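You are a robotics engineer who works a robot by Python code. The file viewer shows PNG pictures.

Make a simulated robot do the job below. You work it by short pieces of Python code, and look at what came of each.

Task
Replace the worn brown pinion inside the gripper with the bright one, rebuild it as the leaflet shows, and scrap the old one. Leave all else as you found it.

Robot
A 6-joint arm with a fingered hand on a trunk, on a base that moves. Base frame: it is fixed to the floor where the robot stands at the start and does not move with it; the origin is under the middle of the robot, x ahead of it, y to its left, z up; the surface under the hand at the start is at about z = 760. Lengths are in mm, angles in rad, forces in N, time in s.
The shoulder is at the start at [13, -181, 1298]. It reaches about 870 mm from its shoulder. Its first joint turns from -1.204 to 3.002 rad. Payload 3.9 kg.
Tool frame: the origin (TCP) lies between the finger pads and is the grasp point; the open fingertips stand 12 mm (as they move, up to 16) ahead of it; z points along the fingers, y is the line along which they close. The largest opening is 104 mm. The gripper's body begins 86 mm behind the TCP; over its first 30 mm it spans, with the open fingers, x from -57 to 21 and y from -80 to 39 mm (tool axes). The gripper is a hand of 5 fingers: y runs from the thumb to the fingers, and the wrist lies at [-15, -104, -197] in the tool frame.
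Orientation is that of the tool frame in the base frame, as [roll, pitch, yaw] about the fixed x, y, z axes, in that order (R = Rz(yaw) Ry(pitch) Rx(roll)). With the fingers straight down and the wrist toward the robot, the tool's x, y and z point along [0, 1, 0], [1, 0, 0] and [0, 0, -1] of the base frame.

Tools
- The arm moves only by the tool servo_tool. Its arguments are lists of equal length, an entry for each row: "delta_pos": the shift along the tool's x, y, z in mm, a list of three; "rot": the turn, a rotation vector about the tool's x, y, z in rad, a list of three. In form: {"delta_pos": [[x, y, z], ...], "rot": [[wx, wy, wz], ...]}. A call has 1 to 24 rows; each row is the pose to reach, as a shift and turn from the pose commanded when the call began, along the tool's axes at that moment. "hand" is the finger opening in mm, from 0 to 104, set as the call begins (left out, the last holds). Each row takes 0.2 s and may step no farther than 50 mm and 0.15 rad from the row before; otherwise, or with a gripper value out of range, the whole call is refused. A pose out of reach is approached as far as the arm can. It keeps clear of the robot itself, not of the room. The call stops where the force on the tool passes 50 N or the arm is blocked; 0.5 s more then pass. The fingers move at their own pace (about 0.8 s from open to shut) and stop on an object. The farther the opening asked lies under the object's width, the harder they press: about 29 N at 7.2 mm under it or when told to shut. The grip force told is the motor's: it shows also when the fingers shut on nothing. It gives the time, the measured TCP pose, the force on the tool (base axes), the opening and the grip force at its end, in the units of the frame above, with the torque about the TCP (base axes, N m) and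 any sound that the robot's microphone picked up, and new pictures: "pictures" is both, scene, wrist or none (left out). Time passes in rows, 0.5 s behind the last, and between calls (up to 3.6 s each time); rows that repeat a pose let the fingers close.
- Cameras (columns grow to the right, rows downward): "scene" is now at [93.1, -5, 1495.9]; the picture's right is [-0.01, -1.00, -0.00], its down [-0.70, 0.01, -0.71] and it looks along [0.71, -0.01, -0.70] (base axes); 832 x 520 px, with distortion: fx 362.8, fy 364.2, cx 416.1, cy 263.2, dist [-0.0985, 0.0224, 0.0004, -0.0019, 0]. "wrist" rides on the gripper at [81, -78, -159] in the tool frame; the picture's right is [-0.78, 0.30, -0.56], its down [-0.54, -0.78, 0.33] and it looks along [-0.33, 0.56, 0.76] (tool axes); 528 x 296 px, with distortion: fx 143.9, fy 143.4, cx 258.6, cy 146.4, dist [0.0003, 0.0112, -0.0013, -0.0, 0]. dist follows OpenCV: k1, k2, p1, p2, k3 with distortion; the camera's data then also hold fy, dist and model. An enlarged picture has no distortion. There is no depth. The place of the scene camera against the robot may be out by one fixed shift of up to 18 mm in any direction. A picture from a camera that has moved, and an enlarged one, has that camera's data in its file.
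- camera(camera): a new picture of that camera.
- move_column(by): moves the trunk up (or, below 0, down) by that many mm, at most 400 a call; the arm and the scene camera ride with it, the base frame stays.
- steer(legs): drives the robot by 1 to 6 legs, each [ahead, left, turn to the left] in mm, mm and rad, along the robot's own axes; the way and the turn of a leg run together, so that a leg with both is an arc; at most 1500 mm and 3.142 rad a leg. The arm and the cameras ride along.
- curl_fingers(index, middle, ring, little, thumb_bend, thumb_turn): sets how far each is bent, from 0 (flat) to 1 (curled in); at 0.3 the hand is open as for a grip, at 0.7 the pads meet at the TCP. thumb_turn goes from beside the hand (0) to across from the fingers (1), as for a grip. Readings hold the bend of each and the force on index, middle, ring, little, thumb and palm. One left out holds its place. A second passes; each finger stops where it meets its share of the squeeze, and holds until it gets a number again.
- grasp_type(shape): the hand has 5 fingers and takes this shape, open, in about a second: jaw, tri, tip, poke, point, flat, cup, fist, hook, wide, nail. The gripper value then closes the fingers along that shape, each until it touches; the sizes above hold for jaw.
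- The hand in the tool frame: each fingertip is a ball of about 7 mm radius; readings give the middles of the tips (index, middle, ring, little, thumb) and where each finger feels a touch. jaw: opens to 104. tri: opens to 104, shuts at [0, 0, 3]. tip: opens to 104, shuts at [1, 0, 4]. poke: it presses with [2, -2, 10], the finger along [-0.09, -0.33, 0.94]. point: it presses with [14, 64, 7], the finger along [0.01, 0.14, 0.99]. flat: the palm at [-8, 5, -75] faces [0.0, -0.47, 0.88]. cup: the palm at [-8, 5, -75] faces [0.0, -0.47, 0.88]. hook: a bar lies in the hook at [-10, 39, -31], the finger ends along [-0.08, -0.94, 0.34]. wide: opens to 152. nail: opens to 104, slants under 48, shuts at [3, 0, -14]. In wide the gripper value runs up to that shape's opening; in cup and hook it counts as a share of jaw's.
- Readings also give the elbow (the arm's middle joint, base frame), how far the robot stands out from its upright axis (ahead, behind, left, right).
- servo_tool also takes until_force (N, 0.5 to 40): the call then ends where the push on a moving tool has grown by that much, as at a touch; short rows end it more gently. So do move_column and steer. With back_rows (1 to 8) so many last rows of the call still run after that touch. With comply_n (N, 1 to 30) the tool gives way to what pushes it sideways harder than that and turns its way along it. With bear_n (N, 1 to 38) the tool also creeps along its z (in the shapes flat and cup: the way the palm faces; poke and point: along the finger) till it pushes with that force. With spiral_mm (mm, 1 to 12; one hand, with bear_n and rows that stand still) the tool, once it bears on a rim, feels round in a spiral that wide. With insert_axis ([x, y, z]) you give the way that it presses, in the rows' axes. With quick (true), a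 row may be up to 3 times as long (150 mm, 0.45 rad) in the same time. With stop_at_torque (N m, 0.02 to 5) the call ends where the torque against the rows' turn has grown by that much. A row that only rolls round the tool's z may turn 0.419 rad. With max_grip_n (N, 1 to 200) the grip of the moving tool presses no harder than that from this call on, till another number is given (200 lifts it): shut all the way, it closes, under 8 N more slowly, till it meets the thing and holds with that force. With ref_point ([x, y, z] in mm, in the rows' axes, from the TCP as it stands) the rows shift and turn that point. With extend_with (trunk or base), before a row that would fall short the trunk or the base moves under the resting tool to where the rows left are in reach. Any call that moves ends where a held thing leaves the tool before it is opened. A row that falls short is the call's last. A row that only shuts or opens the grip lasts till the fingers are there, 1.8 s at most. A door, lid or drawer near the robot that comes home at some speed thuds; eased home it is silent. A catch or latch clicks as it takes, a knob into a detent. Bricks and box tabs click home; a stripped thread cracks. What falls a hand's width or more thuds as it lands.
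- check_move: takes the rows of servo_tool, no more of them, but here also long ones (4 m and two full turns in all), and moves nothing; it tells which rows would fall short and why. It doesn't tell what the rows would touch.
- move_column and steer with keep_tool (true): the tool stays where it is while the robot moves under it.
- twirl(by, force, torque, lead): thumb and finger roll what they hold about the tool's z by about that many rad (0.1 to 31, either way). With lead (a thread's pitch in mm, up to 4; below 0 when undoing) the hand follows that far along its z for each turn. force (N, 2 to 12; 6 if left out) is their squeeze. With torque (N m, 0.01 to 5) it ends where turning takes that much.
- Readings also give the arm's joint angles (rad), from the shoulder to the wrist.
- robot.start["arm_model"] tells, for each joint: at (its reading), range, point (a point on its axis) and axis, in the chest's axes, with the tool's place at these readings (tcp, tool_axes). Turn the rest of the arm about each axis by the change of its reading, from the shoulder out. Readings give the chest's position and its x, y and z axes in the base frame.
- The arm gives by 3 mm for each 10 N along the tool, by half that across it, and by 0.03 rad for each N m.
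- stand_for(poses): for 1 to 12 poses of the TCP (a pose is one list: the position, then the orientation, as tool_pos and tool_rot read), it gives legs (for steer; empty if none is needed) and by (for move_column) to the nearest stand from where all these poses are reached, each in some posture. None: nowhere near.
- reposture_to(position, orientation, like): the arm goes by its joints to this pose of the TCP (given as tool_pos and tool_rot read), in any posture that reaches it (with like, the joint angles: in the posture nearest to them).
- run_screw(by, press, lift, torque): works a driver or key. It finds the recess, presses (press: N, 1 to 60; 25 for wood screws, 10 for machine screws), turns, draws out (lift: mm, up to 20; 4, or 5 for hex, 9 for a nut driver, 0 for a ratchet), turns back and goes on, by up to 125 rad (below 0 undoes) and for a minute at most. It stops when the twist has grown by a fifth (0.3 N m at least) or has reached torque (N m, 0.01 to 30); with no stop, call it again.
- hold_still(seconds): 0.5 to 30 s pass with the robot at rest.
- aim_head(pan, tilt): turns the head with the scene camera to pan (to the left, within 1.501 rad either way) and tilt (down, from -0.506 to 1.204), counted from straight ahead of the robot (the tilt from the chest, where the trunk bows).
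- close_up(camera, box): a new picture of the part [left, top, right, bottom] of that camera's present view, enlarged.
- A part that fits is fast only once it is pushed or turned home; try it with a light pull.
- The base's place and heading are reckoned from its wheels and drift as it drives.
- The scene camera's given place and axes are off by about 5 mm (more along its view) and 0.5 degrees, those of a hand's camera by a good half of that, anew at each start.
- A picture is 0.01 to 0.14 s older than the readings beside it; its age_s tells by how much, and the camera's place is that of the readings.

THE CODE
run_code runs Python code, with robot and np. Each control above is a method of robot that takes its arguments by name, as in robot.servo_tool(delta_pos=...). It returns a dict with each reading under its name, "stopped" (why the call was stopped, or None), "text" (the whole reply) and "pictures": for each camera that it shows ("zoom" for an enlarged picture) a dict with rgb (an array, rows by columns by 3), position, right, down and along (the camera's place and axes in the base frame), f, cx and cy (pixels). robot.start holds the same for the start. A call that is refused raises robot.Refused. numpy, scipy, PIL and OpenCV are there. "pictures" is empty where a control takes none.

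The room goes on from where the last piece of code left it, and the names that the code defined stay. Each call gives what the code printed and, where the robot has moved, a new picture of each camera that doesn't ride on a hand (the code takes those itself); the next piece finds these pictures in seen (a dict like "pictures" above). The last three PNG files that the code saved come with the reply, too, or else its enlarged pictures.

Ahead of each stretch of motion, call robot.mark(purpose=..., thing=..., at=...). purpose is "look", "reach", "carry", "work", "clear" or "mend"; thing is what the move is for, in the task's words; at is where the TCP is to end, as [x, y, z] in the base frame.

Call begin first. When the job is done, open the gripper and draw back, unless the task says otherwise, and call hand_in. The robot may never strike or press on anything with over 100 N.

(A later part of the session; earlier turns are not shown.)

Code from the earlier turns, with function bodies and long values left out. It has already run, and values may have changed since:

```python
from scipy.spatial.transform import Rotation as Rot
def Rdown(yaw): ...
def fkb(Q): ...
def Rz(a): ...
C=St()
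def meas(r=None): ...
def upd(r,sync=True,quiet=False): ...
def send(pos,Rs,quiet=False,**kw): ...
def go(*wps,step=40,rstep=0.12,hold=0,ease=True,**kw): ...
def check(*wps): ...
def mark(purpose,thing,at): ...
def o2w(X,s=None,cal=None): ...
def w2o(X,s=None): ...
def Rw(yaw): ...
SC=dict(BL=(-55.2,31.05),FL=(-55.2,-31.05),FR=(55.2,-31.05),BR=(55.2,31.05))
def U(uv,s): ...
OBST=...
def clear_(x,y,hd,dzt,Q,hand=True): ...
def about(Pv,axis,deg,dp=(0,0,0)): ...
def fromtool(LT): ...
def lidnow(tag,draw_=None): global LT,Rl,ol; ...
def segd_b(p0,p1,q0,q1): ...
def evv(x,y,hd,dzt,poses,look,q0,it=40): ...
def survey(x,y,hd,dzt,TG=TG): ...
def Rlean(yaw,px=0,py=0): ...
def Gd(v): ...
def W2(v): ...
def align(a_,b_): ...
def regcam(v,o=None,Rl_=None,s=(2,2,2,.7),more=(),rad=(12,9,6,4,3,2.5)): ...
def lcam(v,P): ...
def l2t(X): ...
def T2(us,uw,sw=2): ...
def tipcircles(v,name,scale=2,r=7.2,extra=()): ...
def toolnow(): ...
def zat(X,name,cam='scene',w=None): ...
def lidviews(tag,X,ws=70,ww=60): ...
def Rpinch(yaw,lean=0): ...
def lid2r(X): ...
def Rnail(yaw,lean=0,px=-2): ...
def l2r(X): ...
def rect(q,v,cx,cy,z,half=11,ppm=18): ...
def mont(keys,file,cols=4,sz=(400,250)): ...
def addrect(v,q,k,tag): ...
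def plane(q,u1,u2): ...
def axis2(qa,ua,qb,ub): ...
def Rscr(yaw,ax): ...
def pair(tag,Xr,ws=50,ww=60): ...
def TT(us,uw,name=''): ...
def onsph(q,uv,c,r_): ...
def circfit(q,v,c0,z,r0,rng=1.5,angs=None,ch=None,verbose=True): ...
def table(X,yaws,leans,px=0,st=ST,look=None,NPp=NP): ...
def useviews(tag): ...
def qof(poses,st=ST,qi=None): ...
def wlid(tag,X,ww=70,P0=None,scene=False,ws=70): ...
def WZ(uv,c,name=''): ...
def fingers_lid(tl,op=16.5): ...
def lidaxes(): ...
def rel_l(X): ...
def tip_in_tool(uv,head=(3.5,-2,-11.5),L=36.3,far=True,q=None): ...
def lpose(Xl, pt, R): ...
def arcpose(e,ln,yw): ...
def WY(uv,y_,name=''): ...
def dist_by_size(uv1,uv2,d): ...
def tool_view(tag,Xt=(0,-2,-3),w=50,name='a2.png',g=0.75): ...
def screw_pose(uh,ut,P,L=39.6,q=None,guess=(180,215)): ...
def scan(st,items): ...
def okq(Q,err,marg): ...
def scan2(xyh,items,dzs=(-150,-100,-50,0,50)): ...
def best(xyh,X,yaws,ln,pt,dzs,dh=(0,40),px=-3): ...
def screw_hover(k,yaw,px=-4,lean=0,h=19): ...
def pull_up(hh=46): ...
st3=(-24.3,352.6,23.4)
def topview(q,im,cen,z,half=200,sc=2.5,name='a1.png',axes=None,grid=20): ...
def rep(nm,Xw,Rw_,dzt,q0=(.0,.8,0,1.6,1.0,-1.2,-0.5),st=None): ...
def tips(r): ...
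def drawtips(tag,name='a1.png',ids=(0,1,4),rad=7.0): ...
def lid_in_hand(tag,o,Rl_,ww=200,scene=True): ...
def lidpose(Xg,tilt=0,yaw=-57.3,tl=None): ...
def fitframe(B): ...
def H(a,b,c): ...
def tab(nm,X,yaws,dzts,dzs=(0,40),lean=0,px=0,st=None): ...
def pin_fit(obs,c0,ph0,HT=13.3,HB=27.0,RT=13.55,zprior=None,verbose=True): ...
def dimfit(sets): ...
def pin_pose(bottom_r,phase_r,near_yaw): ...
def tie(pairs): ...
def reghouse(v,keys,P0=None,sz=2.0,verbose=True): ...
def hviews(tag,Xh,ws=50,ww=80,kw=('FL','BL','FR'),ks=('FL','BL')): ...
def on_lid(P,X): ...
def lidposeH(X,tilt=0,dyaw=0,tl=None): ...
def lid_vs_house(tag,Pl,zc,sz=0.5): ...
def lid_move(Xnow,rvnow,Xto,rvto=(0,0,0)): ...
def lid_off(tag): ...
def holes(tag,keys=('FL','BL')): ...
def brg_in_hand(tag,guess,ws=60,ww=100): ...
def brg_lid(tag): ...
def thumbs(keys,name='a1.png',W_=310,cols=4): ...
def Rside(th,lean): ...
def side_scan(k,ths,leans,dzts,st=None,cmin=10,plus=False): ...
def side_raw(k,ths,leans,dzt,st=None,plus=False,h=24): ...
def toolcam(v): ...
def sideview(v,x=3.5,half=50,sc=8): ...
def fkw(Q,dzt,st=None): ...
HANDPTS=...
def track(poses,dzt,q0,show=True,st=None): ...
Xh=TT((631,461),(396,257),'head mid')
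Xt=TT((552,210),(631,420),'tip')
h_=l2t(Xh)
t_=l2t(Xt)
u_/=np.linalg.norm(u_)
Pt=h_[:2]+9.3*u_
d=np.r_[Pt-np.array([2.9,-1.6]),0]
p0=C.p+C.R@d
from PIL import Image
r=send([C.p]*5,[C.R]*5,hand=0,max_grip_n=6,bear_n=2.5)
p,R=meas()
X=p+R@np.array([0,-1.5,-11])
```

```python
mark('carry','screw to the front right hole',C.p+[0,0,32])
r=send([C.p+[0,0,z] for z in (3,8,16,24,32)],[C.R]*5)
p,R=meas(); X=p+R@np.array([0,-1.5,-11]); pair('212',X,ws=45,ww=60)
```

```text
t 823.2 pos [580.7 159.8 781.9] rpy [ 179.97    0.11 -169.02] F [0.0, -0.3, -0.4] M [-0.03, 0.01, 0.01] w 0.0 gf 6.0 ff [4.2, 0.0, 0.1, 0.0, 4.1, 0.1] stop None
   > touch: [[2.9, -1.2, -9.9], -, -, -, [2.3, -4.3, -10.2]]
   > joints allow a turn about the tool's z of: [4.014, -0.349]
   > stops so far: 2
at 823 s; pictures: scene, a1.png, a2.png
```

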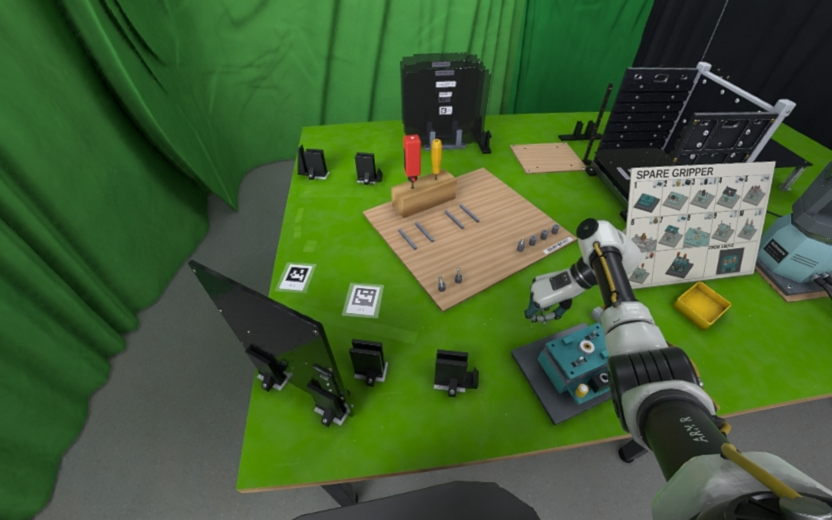

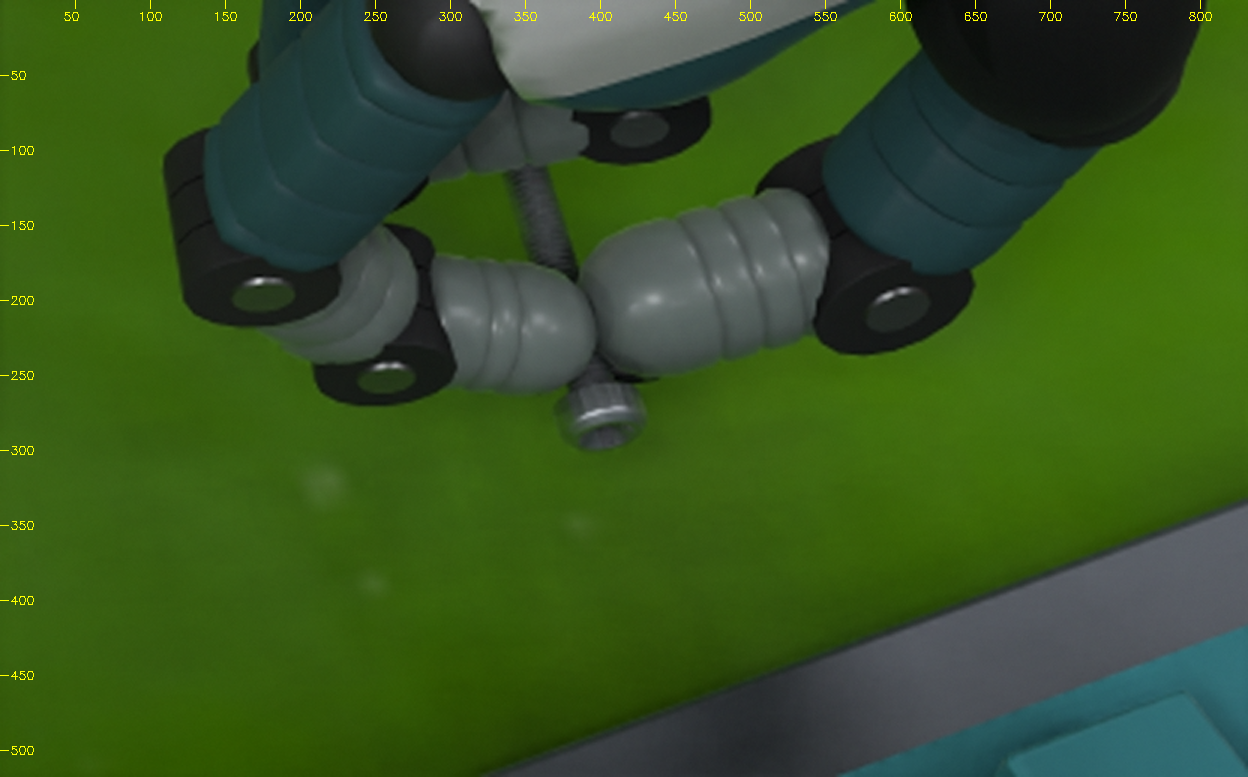

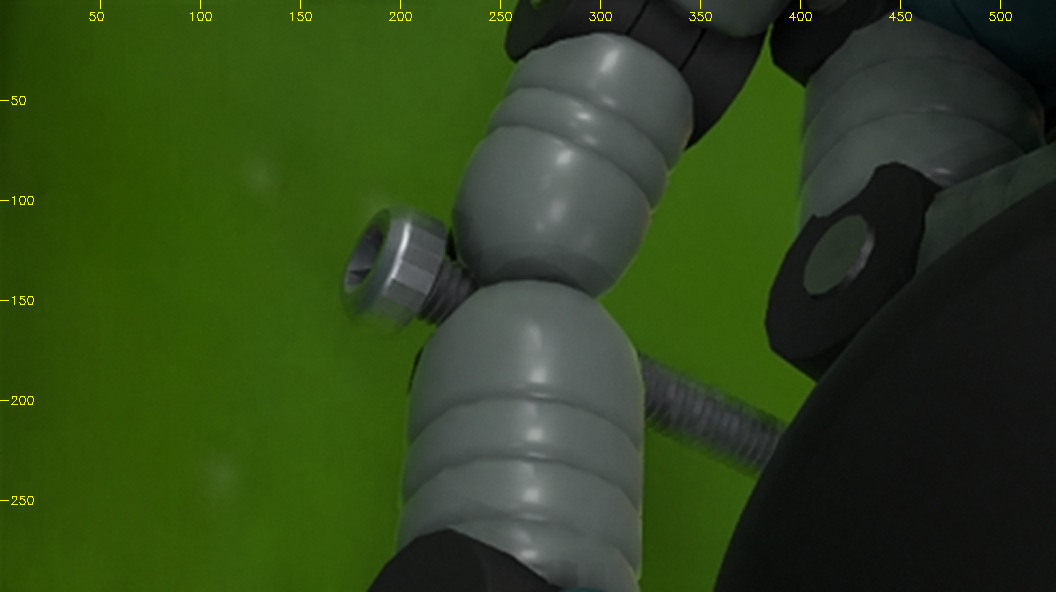

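```python
p,R=meas(); X=p+R@np.array([0,-1.5,-11]); pair('212',X,ws=45,ww=60)
print(C.tl, meas())
```

```text
(array([581.81, 159.16, 782.25]), array([[-0.98, -0.19,  0.  ],
       [-0.19,  0.98, -0.  ],
       [-0.  , -0.  , -1.  ]])) (array([580.7, 159.8, 781.9]), array([[-0.98, -0.19,  0.  ],
       [-0.19,  0.98,  0.  ],
       [-0.  ,  0.  , -1.  ]]))
at 823 s; pictures: a1.png, a2.png
```

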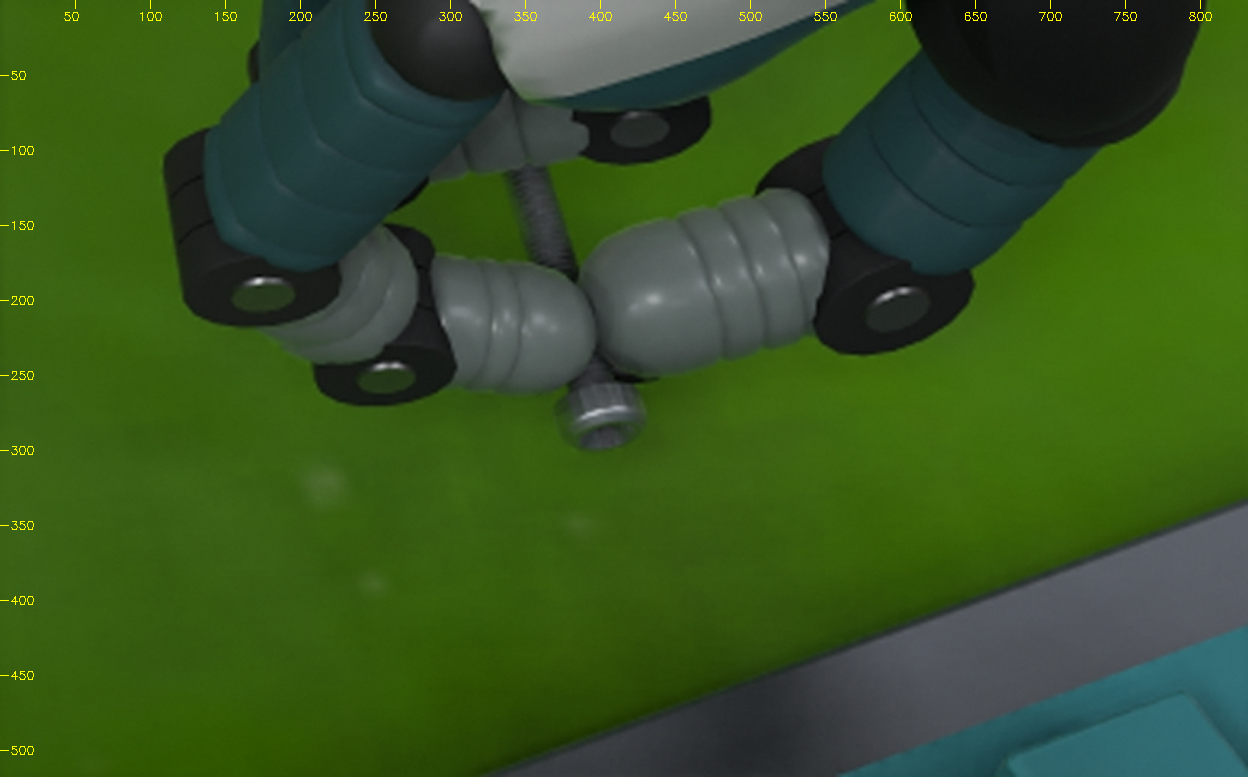

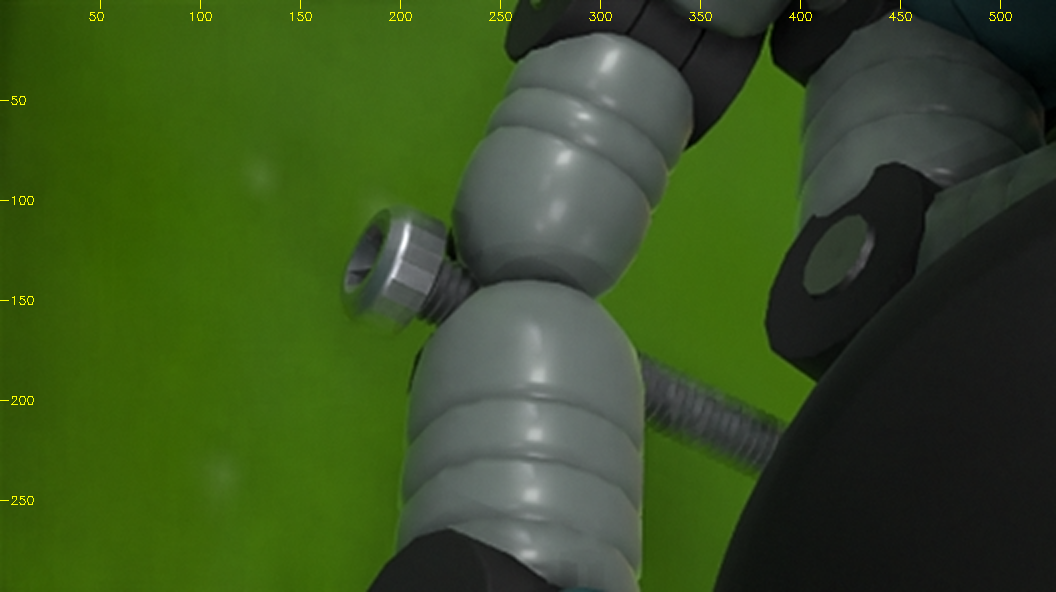

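```python
Xh=TT((401,277),(197,134),'head')
d=axis2(C.qs,[U((401,277),1.5),U((352,115),1.5)],C.qw,[U((197,134),2),U((385,225),2)])
print(d, C.tl[1].T@d)
print(HANDPTS.shape); print(list(OBST.keys()))
```

```text
head [569.8 166.  786.4] tool [10.5  9.1 -4.2] err 17.1
[-0.96 -0.24 -0.12] [ 0.99 -0.05  0.12]
(15, 3)
['A', 'B', 'plate', 'grip', 'table', 'drv', 'ydrv', 'leaf']
at 823 s; pictures: none, as the robot has not moved
```

```python
Xh=TT((601,415),(395,268),'head')
d=axis2(C.qs,[U((601,415),1.5),U((528,172),1.5)],C.qw,[U((395,268),2),U((770,450),2)])
print(d, C.tl[1].T@d)
```

```text
head [570.8 153.6 791.3] tool [11.8 -3.4 -9.1] err 0.3
[-0.96 -0.23 -0.13] [ 0.99 -0.04  0.13]
at 823 s; pictures: none, as the robot has not moved
```

```python
AXS=np.array([0.99,-0.04,0.13]); AXS/=np.linalg.norm(AXS); HDT=np.array([11.8,-3.4,-9.1]); TIPS=HDT-35*AXS; print(TIPS)
print(HANDPTS)
qn=np.array([e for e in C.r['joint angles']]); print(qn)
p,R,pt=fkw(qn,-32); print(p, o2w(C.p))
def Rs_(th,lean,roll=0): return Rside(th,lean)@Rz(np.radians(roll))
for th in (60,65,70,75,80):
  for lean in (88,92):
    R=Rs_(th,lean,-2); X=H(*SC['FR'],-7)-R@TIPS
    q=rep('t%d l%d'%(th,lean),X,R,-32,q0=[-0.55,0.8,0,1.35,0.4,0.8,1.9])
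    _,_,pt=fkw(q,-32); P_=X+HANDPTS@R.T
    print('   tilt',(R@AXS).round(2),'pts',pt[0][3:].round(0).tolist(),'low %.0f'%P_[:,2].min())
```

```text
[-22.87  -2.   -13.65]
[[   3.    0.   -8.]
 [ -28.    0.  -11.]
 [ -17.    3.  -24.]
 [ -35.   35.  -40.]
 [ -52.   30.  -45.]
 [ -58.    0. -100.]
 [ -57.  -60. -110.]
 [  24.   39.  -86.]
 [  24.  -70. -110.]
 [ 105.  -78. -159.]
 [  81. -100. -180.]
 [   3.   45.  -20.]
 [   3.  -45.  -25.]
 [ -55. -104. -197.]
 [  25. -104. -197.]]
[ 0.6   0.53  0.    0.94  1.07 -1.65 -1.66]
[[568.88 179.2  784.13]] [567.87 177.03 785.  ]
t60 l88  -32 err 0.0 marg 0.52 sv 32 vis 44 [-0.63  0.77  0.    1.55  0.76  0.66  1.54] {'grip': 58, 'table': 43}
   tilt [0.02 0.18 0.98] pts [[113.0, -64.0, 982.0], [287.0, -60.0, 856.0], [338.0, -38.0, 856.0]] low 813
t60 l92  -32 err 0.0 marg 0.57 sv 37 vis 44 [-0.58  0.72  0.    1.47  0.66  0.73  1.65] {'grip': 57, 'table': 34}
   tilt [-0.02  0.12  0.99] pts [[111.0, -55.0, 966.0], [287.0, -60.0, 843.0], [338.0, -38.0, 846.0]] low 803
t65 l88  -32 err 0.0 marg 0.57 sv 36 vis 44 [-0.58  0.76  0.    1.44  0.53  0.72  1.76] {'grip': 57, 'table': 42}
   tilt [0.   0.18 0.98] pts [[118.0, -67.0, 975.0], [297.0, -75.0, 856.0], [346.0, -49.0, 856.0]] low 813
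t65 l92  -32 err 0.0 marg 0.62 sv 41 vis 44 [-0.54  0.72  0.    1.37  0.46  0.79  1.84] {'grip': 56, 'table': 33}
   tilt [-0.03  0.12  0.99] pts [[117.0, -58.0, 960.0], [297.0, -75.0, 843.0], [346.0, -50.0, 846.0]] low 803
t70 l88  -32 err 0.0 marg 0.62 sv 41 vis 44 [-0.53  0.76  0.    1.33  0.33  0.8   1.94] {'grip': 56, 'table': 42}
   tilt [-0.01  0.18  0.98] pts [[126.0, -70.0, 968.0], [309.0, -89.0, 856.0], [355.0, -59.0, 856.0]] low 813
t70 l92  -32 err 0.0 marg 0.67 sv 44 vis 44 [-0.48  0.72  0.    1.25  0.29  0.88  2.  ] {'grip': 56, 'table': 32}
   tilt [-0.04  0.12  0.99] pts [[127.0, -62.0, 955.0], [309.0, -90.0, 843.0], [355.0, -60.0, 846.0]] low 803
t75 l88  -32 err 0.0 marg 0.68 sv 44 vis 44 [-0.47  0.76  0.    1.21  0.16  0.9   2.08] {'grip': 56, 'table': 41}
   tilt [-0.03  0.18  0.98] pts [[136.0, -72.0, 962.0], [321.0, -103.0, 856.0], [365.0, -69.0, 856.0]] low 813
t75 l92  -32 err 0.0 marg 0.73 sv 46 vis 44 [-0.42  0.72  0.    1.14  0.14  0.98  2.13] {'grip': 55, 'table': 31}
   tilt [-0.05  0.11  0.99] pts [[138.0, -64.0, 950.0], [321.0, -103.0, 843.0], [364.0, -69.0, 846.0]] low 803
t80 l88  -32 err 0.0 marg 0.75 sv 45 vis 44 [-0.4   0.75  0.    1.08  0.02  1.02  2.19] {'grip': 56, 'table': 40}
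   tilt [-0.04  0.17  0.98] pts [[149.0, -73.0, 957.0], [335.0, -115.0, 856.0], [375.0, -77.0, 856.0]] low 813
t80 l92  -32 err 0.0 marg 0.77 sv 45 vis 44 [-0.35  0.72  0.    1.01  0.    1.1   2.23] {'grip': 55, 'table': 31}
   tilt [-0.06  0.11  0.99] pts [[152.0, -64.0, 945.0], [335.0, -115.0, 843.0], [375.0, -78.0, 846.0]] low 803
at 823 s; pictures: none, as the robot has not moved
```

```python
Rend=Rs_(69,91,-2); Xend=H(*SC['FR'],-7)-Rend@TIPS
def jpath(qa,qb,N=11,dzt=-32):
    for t in np.linspace(0,1,N):
        q=qa*(1-t)+qb*t; p,R,pt=fkw(q,dzt); P_=p[0]+HANDPTS@R[0].T
        print('%.1f'%t,p[0].round(0),'z',R[0][:,2].round(2),'x',R[0][:,0].round(2),'low %.0f'%P_[:,2].min(),'wr',pt[0][5].round(0),clear_(*st3,dzt,q,hand=False))
qe=rep('end',Xend+[0,0,90],Rend,-32,q0=[-0.55,0.8,0,1.35,0.4,0.8,1.9])
for yw,X0 in ((193,(540,150,930)),(120,(520,110,930)),(90,(500,80,940))):
    qs=rep('st',X0,Rdown(yw),-32,q0=qn); jpath(qs,qe)
```

```text
end      -32 err 0.0 marg 0.04 sv 10 vis 44 [-1.11  1.42  0.    1.79  1.36  1.12  1.39] {'grip': 72}
st       -32 err 0.0 marg 0.22 sv 63 vis 30 [ 0.43  0.84  0.    1.5   1.48 -1.78 -1.25] {}
0.0 [540. 150. 930.] z [ 0.  0. -1.] x [-0.97 -0.22 -0.  ] low 938 wr [ 571.   84. 1083.] {}
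0.1 [545. 137. 895.] z [-0.05  0.01 -1.  ] x [-0.99  0.15  0.05] low 903 wr [ 558.   63. 1047.] {}
0.2 [552. 121. 867.] z [-0.07  0.06 -1.  ] x [-0.88  0.47  0.09] low 876 wr [ 542.   42. 1017.] {}
0.3 [558. 104. 849.] z [-0.05  0.15 -0.99] x [-0.69  0.7   0.14] low 856 wr [525.  21. 993.] {'grip': 69}
0.4 [563.  88. 840.] z [ 0.02  0.26 -0.97] x [-0.49  0.84  0.22] low 845 wr [505.   2. 975.] {'grip': 54}
0.5 [564.  75. 842.] z [ 0.11  0.39 -0.92] x [-0.3   0.89  0.34] low 842 wr [484. -15. 962.] {'grip': 43}
0.6 [561.  67. 853.] z [ 0.21  0.52 -0.82] x [-0.17  0.85  0.5 ] low 848 wr [462. -29. 952.] {'grip': 35}
0.7 [550.  64. 871.] z [ 0.3   0.66 -0.68] x [-0.1   0.74  0.67] low 860 wr [437. -39. 946.] {'grip': 32}
0.8 [532.  63. 897.] z [ 0.36  0.79 -0.49] x [-0.07  0.55  0.83] low 879 wr [411. -47. 942.] {'grip': 38}
0.9 [506.  63. 926.] z [ 0.38  0.89 -0.25] x [-0.06  0.3   0.95] low 890 wr [383. -53. 939.] {'grip': 52}
1.0 [474.  60. 958.] z [0.36 0.93 0.02] x [-0.04 -0.    1.  ] low 896 wr [353. -58. 938.] {'grip': 72}
st       -32 err 34.8 marg 0.48 sv 19 vis 0 [-0.55  1.62  0.    2.03  0.95 -0.5   0.67] {}
0.0 [522. 139. 921.] z [-0.06 -0.   -1.  ] x [-0.55  0.84  0.03] low 929 wr [ 479.   88. 1077.] {}
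0.1 [513. 156. 909.] z [-0.09  0.17 -0.98] x [-0.49  0.85  0.2 ] low 914 wr [ 473.   81. 1056.] {}
0.2 [506. 168. 902.] z [-0.11  0.34 -0.93] x [-0.41  0.84  0.36] low 903 wr [ 465.   72. 1036.] {}
0.3 [500. 176. 900.] z [-0.11  0.5  -0.86] x [-0.33  0.79  0.51] low 896 wr [ 456.   62. 1018.] {'grip': 88}
0.4 [497. 177. 902.] z [-0.09  0.65 -0.76] x [-0.25  0.72  0.64] low 893 wr [ 445.   50. 1002.] {'grip': 72}
0.5 [494. 173. 907.] z [-0.04  0.76 -0.64] x [-0.17  0.63  0.76] low 893 wr [434.  36. 987.] {'grip': 57}
0.6 [493. 162. 915.] z [ 0.02  0.86 -0.52] x [-0.1   0.52  0.85] low 896 wr [421.  20. 974.] {'grip': 44}
0.7 [491. 145. 924.] z [ 0.1   0.92 -0.38] x [-0.05  0.39  0.92] low 896 wr [406.   3. 962.] {'grip': 38}
0.8 [488. 121. 934.] z [ 0.18  0.95 -0.25] x [-0.02  0.26  0.97] low 897 wr [390. -16. 953.] {'grip': 40}
0.9 [483.  93. 946.] z [ 0.27  0.96 -0.11] x [-0.02  0.12  0.99] low 898 wr [372. -36. 945.] {'grip': 52}
1.0 [474.  60. 958.] z [0.36 0.93 0.02] x [-0.04 -0.    1.  ] low 896 wr [353. -58. 938.] {'grip': 72}
st       -32 err 55.5 marg 0.32 sv 11 vis 1 [-0.34  1.21  0.    2.19  0.6  -1.17  1.05] {}
0.0 [495. 128. 923.] z [-0.1  -0.01 -1.  ] x [-0.05  1.   -0.  ] low 931 wr [ 439.  111. 1083.] {}
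0.1 [487. 150. 900.] z [-0.13  0.16 -0.98] x [-0.07  0.98  0.17] low 906 wr [ 437.  105. 1056.] {}
0.2 [479. 169. 885.] z [-0.15  0.33 -0.93] x [-0.07  0.94  0.34] low 886 wr [ 433.   97. 1032.] {}
0.3 [471. 182. 877.] z [-0.16  0.49 -0.86] x [-0.04  0.87  0.5 ] low 873 wr [ 426.   86. 1010.] {'grip': 80}
0.4 [467. 189. 877.] z [-0.15  0.64 -0.76] x [-0.    0.77  0.64] low 867 wr [419.  73. 991.] {'grip': 61}
0.5 [466. 187. 882.] z [-0.1   0.76 -0.64] x [0.04 0.65 0.76] low 868 wr [410.  57. 976.] {'grip': 45}
0.6 [467. 178. 891.] z [-0.04  0.86 -0.51] x [0.07 0.51 0.86] low 867 wr [401.  39. 963.] {'grip': 34}
0.7 [471. 159. 904.] z [ 0.05  0.93 -0.38] x [0.09 0.37 0.92] low 871 wr [390.  18. 952.] {'grip': 31}
0.8 [474. 133. 920.] z [ 0.15  0.96 -0.24] x [0.08 0.23 0.97] low 879 wr [379.  -6. 945.] {'grip': 37}
0.9 [476.  99. 938.] z [ 0.26  0.96 -0.11] x [0.03 0.1  0.99] low 891 wr [367. -31. 940.] {'grip': 51}
1.0 [474.  60. 958.] z [0.36 0.93 0.02] x [-0.04 -0.    1.  ] low 896 wr [353. -58. 938.] {'grip': 72}
at 823 s; pictures: none, as the robot has not moved
```

```python
for dzt in (-32,0,25,50):
    q=[-0.55,0.8,0,1.35,0.4,0.8,1.9]
    for d in ((0,0,0),(0,0,30),(0,0,60),(0,0,90),(50,0,90),(50,30,120)):
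        q=rep(str(d),Xend+d,Rend,dzt,q0=q)
```

```text
(0, 0, 0) -32 err 0.0 marg 0.64 sv 43 vis 44 [-0.51  0.73  0.    1.3   0.33  0.84  1.95] {'grip': 56, 'table': 35}
(0, 0, 30) -32 err 0.0 marg 0.52 sv 36 vis 44 [-0.63  0.85  0.    1.48  0.56  0.79  1.82] {'grip': 55, 'table': 64}
(0, 0, 60) -32 err 0.0 marg 0.36 sv 28 vis 44 [-0.79  1.03  0.    1.65  0.88  0.81  1.62] {'grip': 60}
(0, 0, 90) -32 err 0.0 marg 0.04 sv 10 vis 44 [-1.11  1.42  0.    1.79  1.36  1.12  1.39] {'grip': 72}
(50, 0, 90) -32 err 0.0 marg 0.44 sv 23 vis 44 [-0.71  1.12  0.    1.62  0.95  0.75  1.65] {'grip': 46}
(50, 30, 120) -32 err 1.8 marg 0.12 sv 0 vis 44 [-1.03  1.56  0.    1.82  1.52  1.08  1.36] {'grip': 50}
(0, 0, 0) 0 err 0.0 marg 0.77 sv 46 vis 44 [-0.38  0.63  0.    1.07  0.15  0.94  2.05] {'grip': 56, 'table': 35}
(0, 0, 30) 0 err 0.0 marg 0.66 sv 44 vis 44 [-0.49  0.71  0.    1.27  0.3   0.84  1.97] {'grip': 55, 'table': 64}
(0, 0, 60) 0 err 0.0 marg 0.54 sv 37 vis 44 [-0.62  0.83  0.    1.45  0.51  0.78  1.85] {'grip': 60}
(0, 0, 90) 0 err 0.0 marg 0.38 sv 29 vis 44 [-0.77  0.99  0.    1.62  0.82  0.79  1.65] {'grip': 72}
(50, 0, 90) 0 err 0.0 marg 0.64 sv 31 vis 44 [-0.51  0.89  0.    1.42  0.5   0.7   1.93] {'grip': 46}
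(50, 30, 120) 0 err 0.0 marg 0.51 sv 22 vis 44 [-0.65  1.04  0.    1.68  0.91  0.63  1.61] {'grip': 52}
(0, 0, 0) 25 err 0.0 marg 0.85 sv 42 vis 44 [-0.27  0.58  0.    0.88  0.05  1.04  2.08] {'grip': 56, 'table': 35}
(0, 0, 30) 25 err 0.0 marg 0.75 sv 46 vis 44 [-0.4   0.64  0.    1.11  0.17  0.92  2.04] {'grip': 55, 'table': 64}
(0, 0, 60) 25 err 0.0 marg 0.64 sv 43 vis 44 [-0.51  0.73  0.    1.3   0.33  0.83  1.96] {'grip': 60}
(0, 0, 90) 25 err 0.0 marg 0.51 sv 35 vis 44 [-0.64  0.85  0.    1.48  0.56  0.78  1.82] {'grip': 72}
(50, 0, 90) 25 err 0.0 marg 0.74 sv 38 vis 44 [-0.41  0.78  0.    1.28  0.3   0.76  2.04] {'grip': 46}
(50, 30, 120) 25 err 0.0 marg 0.63 sv 28 vis 44 [-0.52  0.87  0.    1.54  0.57  0.61  1.82] {'grip': 52}
(0, 0, 0) 50 err 0.0 marg 0.60 sv 31 vis 44 [-0.14  0.53  0.    0.63 -0.04  1.17  2.09] {'grip': 56, 'table': 35}
(0, 0, 30) 50 err 0.0 marg 0.86 sv 43 vis 44 [-0.29  0.59  0.    0.92  0.07  1.01  2.08] {'grip': 55, 'table': 64}
(0, 0, 60) 50 err 0.0 marg 0.74 sv 46 vis 44 [-0.42  0.66  0.    1.14  0.19  0.9   2.03] {'grip': 60}
(0, 0, 90) 50 err 0.0 marg 0.62 sv 42 vis 44 [-0.53  0.75  0.    1.33  0.36  0.82  1.94] {'grip': 72}
(50, 0, 90) 50 err 0.0 marg 0.83 sv 43 vis 44 [-0.32  0.71  0.    1.12  0.16  0.83  2.11] {'grip': 46}
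(50, 30, 120) 50 err 0.0 marg 0.72 sv 36 vis 44 [-0.43  0.77  0.    1.39  0.34  0.66  1.97] {'grip': 52}
at 823 s; pictures: none, as the robot has not moved
```

```python
dzt=10
qe=rep('end',Xend+[10,0,85],Rend,dzt,q0=[-0.7,0.9,0,1.5,0.6,0.8,1.8])
for yw,X0 in ((193,(565,170,985)),(160,(550,150,975)),(140,(550,150,965))):
    qs=rep('st',X0,Rdown(yw),dzt,q0=qn); jpath(qs,qe,dzt=dzt)
```

```text
end      10 err 0.0 marg 0.51 sv 33 vis 44 [-0.64  0.88  0.    1.5   0.6   0.76  1.8 ] {'grip': 63}
st       10 err 0.0 marg 0.13 sv 65 vis 32 [ 0.58  0.72  0.    1.38  1.34 -1.88 -1.27] {}
0.0 [565. 170. 985.] z [ 0.  0. -1.] x [-0.97 -0.22 -0.  ] low 993 wr [ 596.  104. 1138.] {}
0.1 [576. 160. 941.] z [-0.07 -0.01 -1.  ] x [-0.98  0.19  0.07] low 950 wr [ 588.   89. 1095.] {}
0.2 [587. 145. 904.] z [-0.11  0.04 -0.99] x [-0.83  0.55  0.11] low 912 wr [ 577.   71. 1056.] {}
0.3 [598. 126. 875.] z [-0.08  0.13 -0.99] x [-0.58  0.8   0.16] low 881 wr [ 562.   51. 1023.] {}
0.4 [607. 104. 856.] z [ 0.01  0.25 -0.97] x [-0.32  0.92  0.23] low 860 wr [543.  30. 995.] {'grip': 72}
0.5 [612.  83. 850.] z [ 0.14  0.36 -0.92] x [-0.11  0.93  0.35] low 850 wr [521.  10. 973.] {'grip': 53}
0.6 [609.  67. 855.] z [ 0.29  0.48 -0.82] x [0.02 0.86 0.51] low 850 wr [495.  -8. 956.] {'grip': 39}
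0.7 [596.  57. 871.] z [ 0.42  0.61 -0.67] x [0.06 0.72 0.69] low 859 wr [466. -24. 945.] {'grip': 28}
0.8 [571.  54. 894.] z [ 0.48  0.74 -0.47] x [0.02 0.53 0.85] low 876 wr [435. -37. 937.] {'grip': 25}
0.9 [533.  56. 923.] z [ 0.46  0.86 -0.24] x [-0.03  0.28  0.96] low 885 wr [400. -48. 934.] {'grip': 37}
1.0 [484.  60. 953.] z [0.36 0.93 0.02] x [-0.04 -0.    1.  ] low 891 wr [363. -58. 933.] {'grip': 63}
st       10 err 0.0 marg 0.69 sv 54 vis 37 [ 0.18  0.99  0.    1.73  1.42 -1.32 -0.68] {}
0.0 [550. 150. 975.] z [ 0.  0. -1.] x [-0.94  0.34  0.  ] low 983 wr [ 540.   78. 1128.] {}
0.1 [566. 146. 950.] z [-0.02  0.09 -1.  ] x [-0.79  0.6   0.07] low 959 wr [ 538.   66. 1098.] {}
0.2 [581. 137. 930.] z [ 0.    0.2  -0.98] x [-0.6   0.78  0.16] low 936 wr [ 532.   53. 1069.] {}
0.3 [592. 126. 915.] z [ 0.07  0.32 -0.95] x [-0.4   0.88  0.27] low 918 wr [ 523.   38. 1043.] {}
0.4 [600. 113. 906.] z [ 0.16  0.43 -0.89] x [-0.23  0.89  0.39] low 905 wr [ 510.   23. 1019.] {}
0.5 [601.  99. 903.] z [ 0.26  0.54 -0.8 ] x [-0.1   0.84  0.54] low 897 wr [494.   8. 998.] {'grip': 72}
0.6 [594.  87. 906.] z [ 0.35  0.64 -0.68] x [-0.03  0.73  0.68] low 895 wr [474.  -7. 980.] {'grip': 55}
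0.7 [580.  77. 914.] z [ 0.42  0.74 -0.53] x [-0.02  0.59  0.81] low 897 wr [451. -21. 965.] {'grip': 41}
0.8 [556.  70. 925.] z [ 0.45  0.82 -0.36] x [-0.03  0.41  0.91] low 900 wr [424. -34. 952.] {'grip': 35}
0.9 [524.  64. 939.] z [ 0.42  0.89 -0.17] x [-0.05  0.21  0.98] low 894 wr [395. -46. 941.] {'grip': 43}
1.0 [484.  60. 953.] z [0.36 0.93 0.02] x [-0.04 -0.    1.  ] low 891 wr [363. -58. 933.] {'grip': 63}
st       10 err 0.0 marg 0.65 sv 49 vis 35 [ 0.02  1.03  0.    1.87  1.19 -1.1  -0.23] {}
0.0 [550. 150. 965.] z [ 0.  0. -1.] x [-0.77  0.64  0.  ] low 973 wr [ 516.   86. 1118.] {}
0.1 [564. 149. 949.] z [ 0.02  0.13 -0.99] x [-0.61  0.79  0.1 ] low 957 wr [ 514.   74. 1093.] {}
0.2 [576. 145. 936.] z [ 0.06  0.27 -0.96] x [-0.45  0.87  0.21] low 941 wr [ 510.   61. 1068.] {}
0.3 [585. 137. 927.] z [ 0.13  0.4  -0.91] x [-0.3   0.89  0.35] low 928 wr [ 502.   47. 1045.] {}
0.4 [589. 128. 922.] z [ 0.21  0.51 -0.83] x [-0.18  0.86  0.48] low 918 wr [ 492.   32. 1023.] {}
0.5 [588. 117. 921.] z [ 0.28  0.62 -0.73] x [-0.1   0.78  0.62] low 912 wr [ 478.   17. 1004.] {'grip': 74}
0.6 [580. 105. 923.] z [ 0.35  0.71 -0.61] x [-0.06  0.66  0.75] low 909 wr [461.   2. 985.] {'grip': 57}
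0.7 [566.  93. 928.] z [ 0.4   0.79 -0.47] x [-0.04  0.52  0.85] low 909 wr [440. -13. 969.] {'grip': 42}
0.8 [545.  82. 935.] z [ 0.41  0.86 -0.31] x [-0.04  0.36  0.93] low 905 wr [417. -29. 955.] {'grip': 37}
0.9 [517.  71. 943.] z [ 0.4   0.9  -0.15] x [-0.05  0.18  0.98] low 897 wr [391. -43. 943.] {'grip': 44}
1.0 [484.  60. 953.] z [0.36 0.93 0.02] x [-0.04 -0.    1.  ] low 891 wr [363. -58. 933.] {'grip': 63}
at 823 s; pictures: none, as the robot has not moved
```

```python
Pe=w2o(Xend+[10,0,85]); Re=W2(Rend)
mark('carry','screw to the front right hole',Pe)
r=robot.move_column(by=42); upd(r)
r=go((w2o(np.array([550,150,970.])),Rw(148)))
if not r['stopped'] and r['finger forces'][0]>2:
    r=robot.reposture_to(position=Pe.tolist(),orientation=Rot.from_matrix(Re).as_euler('xyz').tolist(),like=qe.tolist()); upd(r); print(r['text'])
p,R=meas(); X=p+R@np.array([-5,-1.5,-11]); pair('213',X,ws=45,ww=70)
```

```text
t 824.4 pos [583.1 161.4 826. ] rpy [ 179.97    0.11 -168.91] F [-0.7, 0.3, 0.7] M [-0.02, 0.04, -0.04] w 0.0 gf 5.9 ff [4.1, 0.1, 0.0, 0.1, 4.0, 0.0] stop None
   > touch: [[2.5, -0.8, -9.6], -, -, -, [3.3, -4.3, -9.6]]
   > stops so far: 2
t 827.3 pos [562.6 131.5 970.1] rpy [-179.91    0.23  146.1 ] F [0.7, 0.5, 0.2] M [0.0, -0.01, -0.01] w 0.0 gf 6.0 ff [4.4, 0.0, 0.1, 0.0, 4.8, 0.0] stop None
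   > touch: [[0.6, -2.0, -10.7], -, -, -, [2.3, -4.3, -10.9]]
   > joints allow a turn about the tool's z of: [2.269, -0.873]
   > stops so far: 2
Traceback (most recent call last):
  File "code424", line 6, in <module>
    r=robot.reposture_to(position=Pe.tolist(),orientation=Rot.from_matrix(Re).as_euler('xyz').tolist(),like=qe.tolist()); upd(r); print(r['text'])
Refused: it found no way there; nothing moved
at 827 s; pictures: scene
```

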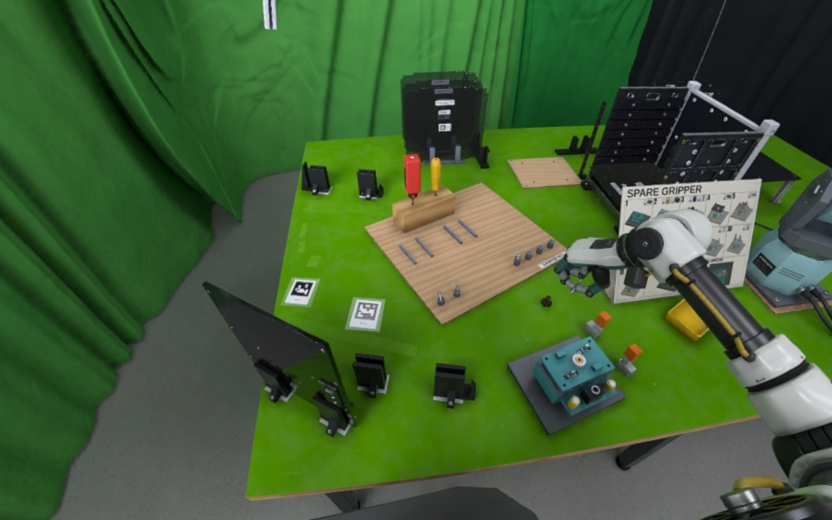

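```python
print(C.r['text'])
q0_=np.array(C.r['joint angles']); jpath(q0_,qe,dzt=10)
check((Pe,Re))
def jrows(qa,qb,N,dzt,Pa,Ra,Pb,Rb):
    out=[]; F=[fkw(qa*(1-t)+qb*t,dzt) for t in np.linspace(0,1,N+1)]
    p0,R0=w2o(F[0][0][0]),W2(F[0][1][0]); p1,R1=w2o(F[-1][0][0]),W2(F[-1][1][0])
    e0=Rot.from_matrix(Ra@R0.T).as_rotvec(); e1=Rot.from_matrix(Rb@R1.T).as_rotvec()
    for t,f in zip(np.linspace(0,1,N+1)[1:],F[1:]):
        out.append((w2o(f[0][0])+(1-t)*(Pa-p0)+t*(Pb-p1),Rot.from_rotvec((1-t)*e0+t*e1).as_matrix()@W2(f[1][0])))
    return out
rows=jrows(q0_,qe,20,10,C.p,C.R,Pe,Re)
check(*rows)
```

```text
time_s: 827.3
tool_pos: [562.6, 131.5, 970.1]
tool_rot: [-3.14, 0.004, 2.55]
force: [0.7, 0.5, 0.2]
moment: [0.0, -0.01, -0.01]
grip_width: 0.0
grasp_force: 6.0
shape: nail
bend: [0.76, 1.0, 1.0, 1.0, 1.0, 1.0]
finger forces: [4.4, 0.0, 0.1, 0.0, 4.8, 0.0]
fingertips: [[3.9, 4.4, -13.6], [-8.0, -2.6, -58.6], [-25.4, -5.2, -65.5], [-36.8, -6.3, -70.2], [2.2, -9.5, -16.7]]
touch: [[0.6, -2.0, -10.7], -, -, -, [2.3, -4.3, -10.9]]
joint angles: [0.089, 1.009, 0.0, 1.824, 1.281, -1.187, -0.41]
elbow: [213.6, -56.4, 1135.4]
joints allow a turn about the tool's z of: [2.269, -0.873]
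trunk travel left (down, up): [-411.0, 46.0]
robot x, y, heading: [-3.4, 353.5, 0.376]
stands out: [502.0, 298.0, 284.0, 539.0]
chest position: [-29.0, 338.7, 1307.5]
chest axes: [[0.9311, 0.3647, -0.0069], [-0.3647, 0.9311, 0.0039], [0.0078, -0.0011, 1.0]]
head pan, tilt: [-0.201, 0.798]
stops so far: 2
0.0 [551. 153. 972.] z [ 0.   -0.01 -1.  ] x [-0.85  0.53 -0.01] low 980 wr [ 525.   86. 1126.] {}
0.1 [566. 151. 952.] z [ 0.    0.11 -0.99] x [-0.69  0.72  0.08] low 960 wr [ 524.   74. 1098.] {}
0.2 [579. 145. 937.] z [ 0.04  0.24 -0.97] x [-0.51  0.84  0.18] low 942 wr [ 519.   61. 1072.] {}
0.3 [589. 136. 925.] z [ 0.11  0.37 -0.92] x [-0.34  0.89  0.31] low 927 wr [ 511.   46. 1047.] {}
0.4 [595. 125. 919.] z [ 0.19  0.48 -0.85] x [-0.2   0.87  0.45] low 915 wr [ 500.   31. 1024.] {}
0.5 [594. 112. 916.] z [ 0.28  0.59 -0.76] x [-0.11  0.8   0.59] low 908 wr [ 485.   16. 1003.] {'grip': 75}
0.6 [587. 100. 918.] z [ 0.35  0.69 -0.63] x [-0.05  0.69  0.72] low 905 wr [467.   0. 985.] {'grip': 57}
0.7 [572.  89. 924.] z [ 0.41  0.77 -0.49] x [-0.03  0.55  0.84] low 906 wr [445. -15. 968.] {'grip': 42}
0.8 [550.  78. 932.] z [ 0.43  0.84 -0.33] x [-0.04  0.38  0.92] low 903 wr [420. -30. 954.] {'grip': 36}
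0.9 [520.  69. 942.] z [ 0.41  0.9  -0.16] x [-0.05  0.19  0.98] low 896 wr [393. -44. 943.] {'grip': 44}
1.0 [484.  60. 953.] z [0.36 0.93 0.02] x [-0.04 -0.    1.  ] low 891 wr [363. -58. 933.] {'grip': 63}
would fall short: row 1 (row 1: joint 4 at its end (1 is at the shoulder); short by 63.0 mm and 1.082 rad; another posture of the arm reaches the last pose; with extend_with the robot looks for a place from which the rows are in reach)
every row is in reach
at 827 s; pictures: scene
```

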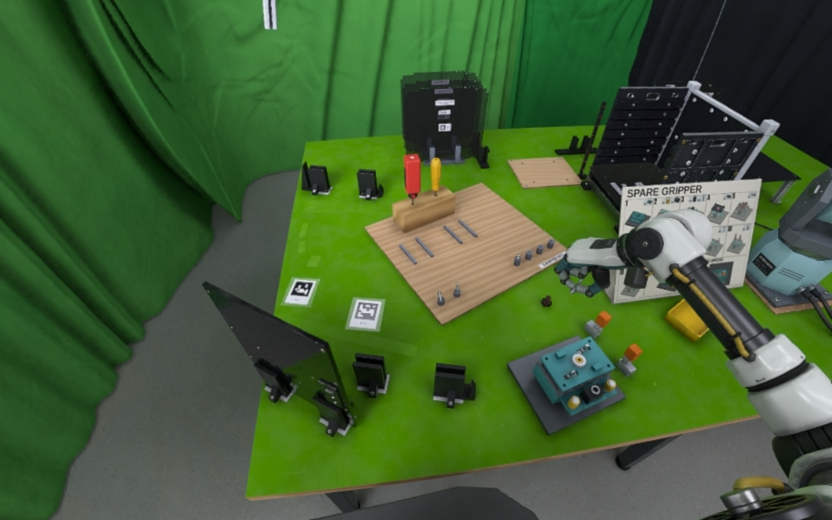

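```python
p,R=meas(); X=p+R@np.array([-3,-1.5,-11]); pair('213',X,ws=45,ww=60)
for t in np.linspace(0,1,21):
    q=q0_*(1-t)+qe*t; p_,R_,ax,pt=fkb(q[None]); J=np.concatenate([np.cross(ax,p_[:,None]-pt),200*ax],2)[0]
    print('%.2f'%t,'%.1f'%np.linalg.svd(J,compute_uv=False)[-1],end=' | ')
print([round(Rot.from_matrix(a[1].T@b[1]).magnitude(),3) for a,b in zip(rows[:-1],rows[1:])])
```

```text
0.00 51.5 | 0.05 54.0 | 0.10 57.0 | 0.15 60.2 | 0.20 60.2 | 0.25 54.7 | 0.30 48.6 | 0.35 42.4 | 0.40 36.2 | 0.45 29.8 | 0.50 23.4 | 0.55 17.0 | 0.60 10.6 | 0.65 4.2 | 0.70 2.0 | 0.75 8.1 | 0.80 13.8 | 0.85 19.1 | 0.90 24.1 | 0.95 28.6 | 1.00 32.7 | [0.138, 0.134, 0.129, 0.125, 0.121, 0.117, 0.113, 0.109, 0.106, 0.103, 0.1, 0.098, 0.097, 0.096, 0.096, 0.097, 0.098, 0.1, 0.102]
at 827 s; pictures: a1.png, a2.png
```

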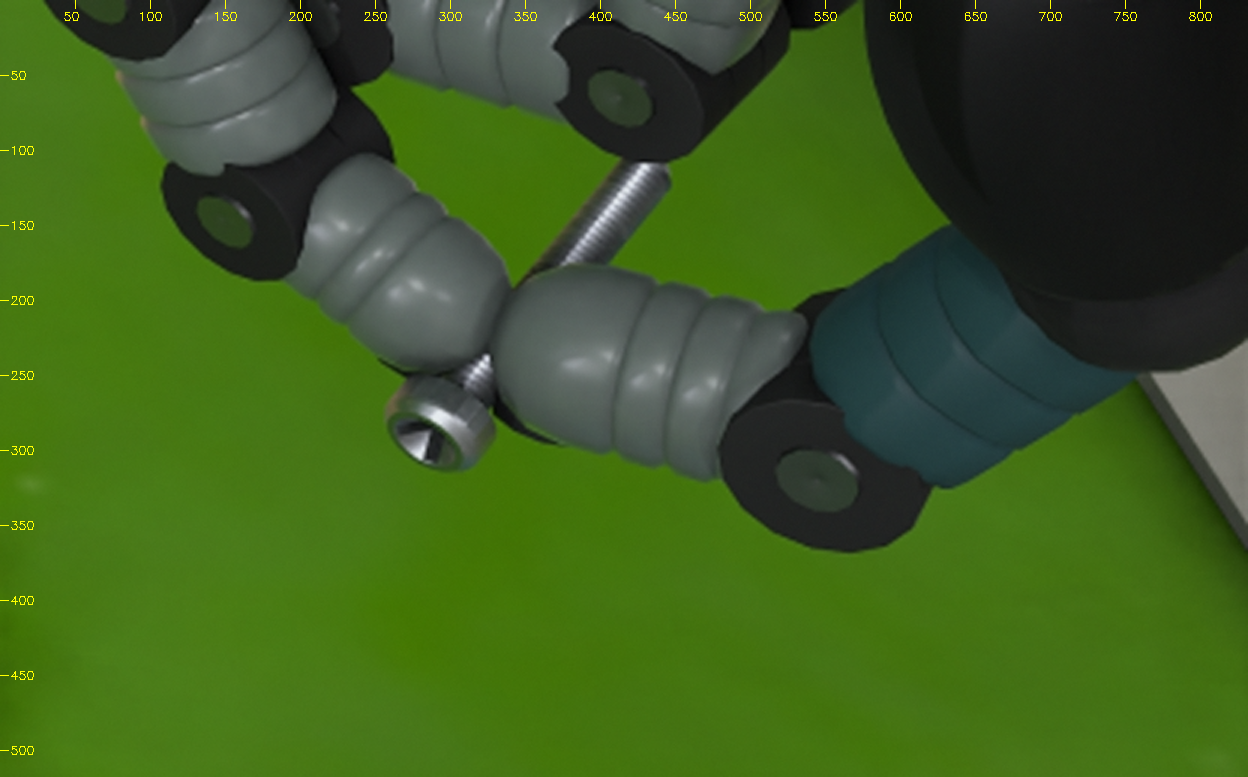

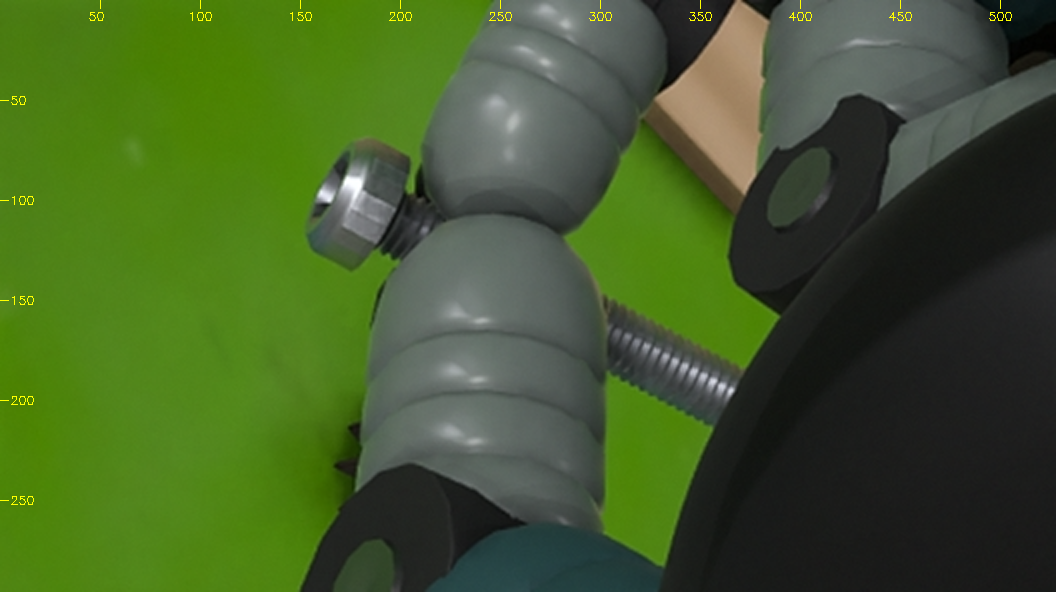

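```python
print(Rot.from_matrix(C.R.T@rows[0][1]).magnitude())
r=send([a[0] for a in rows],[a[1] for a in rows]); print(r['joint angles'], r['trunk travel left (down, up)'])
p,R=meas(); X=p+R@np.array([-5,-1.5,-11]); pair('214',X,ws=45,ww=60)
```

```text
0.1413818513797385
t 831.9 pos [493.8  43.6 953.3] rpy [ 68.07 -87.49 179.11] F [-0.3, -0.3, 0.6] M [0.02, 0.02, 0.02] w 0.0 gf 6.0 ff [5.0, 0.0, 0.0, 0.1, 4.9, 0.0] stop None
   > touch: [[0.9, -1.2, -8.2], -, -, -, [1.5, -4.2, -11.0]]
   > joints allow a turn about the tool's z of: [0.524, -1.047]
   > stops so far: 2
[-0.634, 0.883, 0.0, 1.503, 0.593, 0.745, 1.799] [-411.0, 46.0]
at 832 s; pictures: scene, a1.png, a2.png
```

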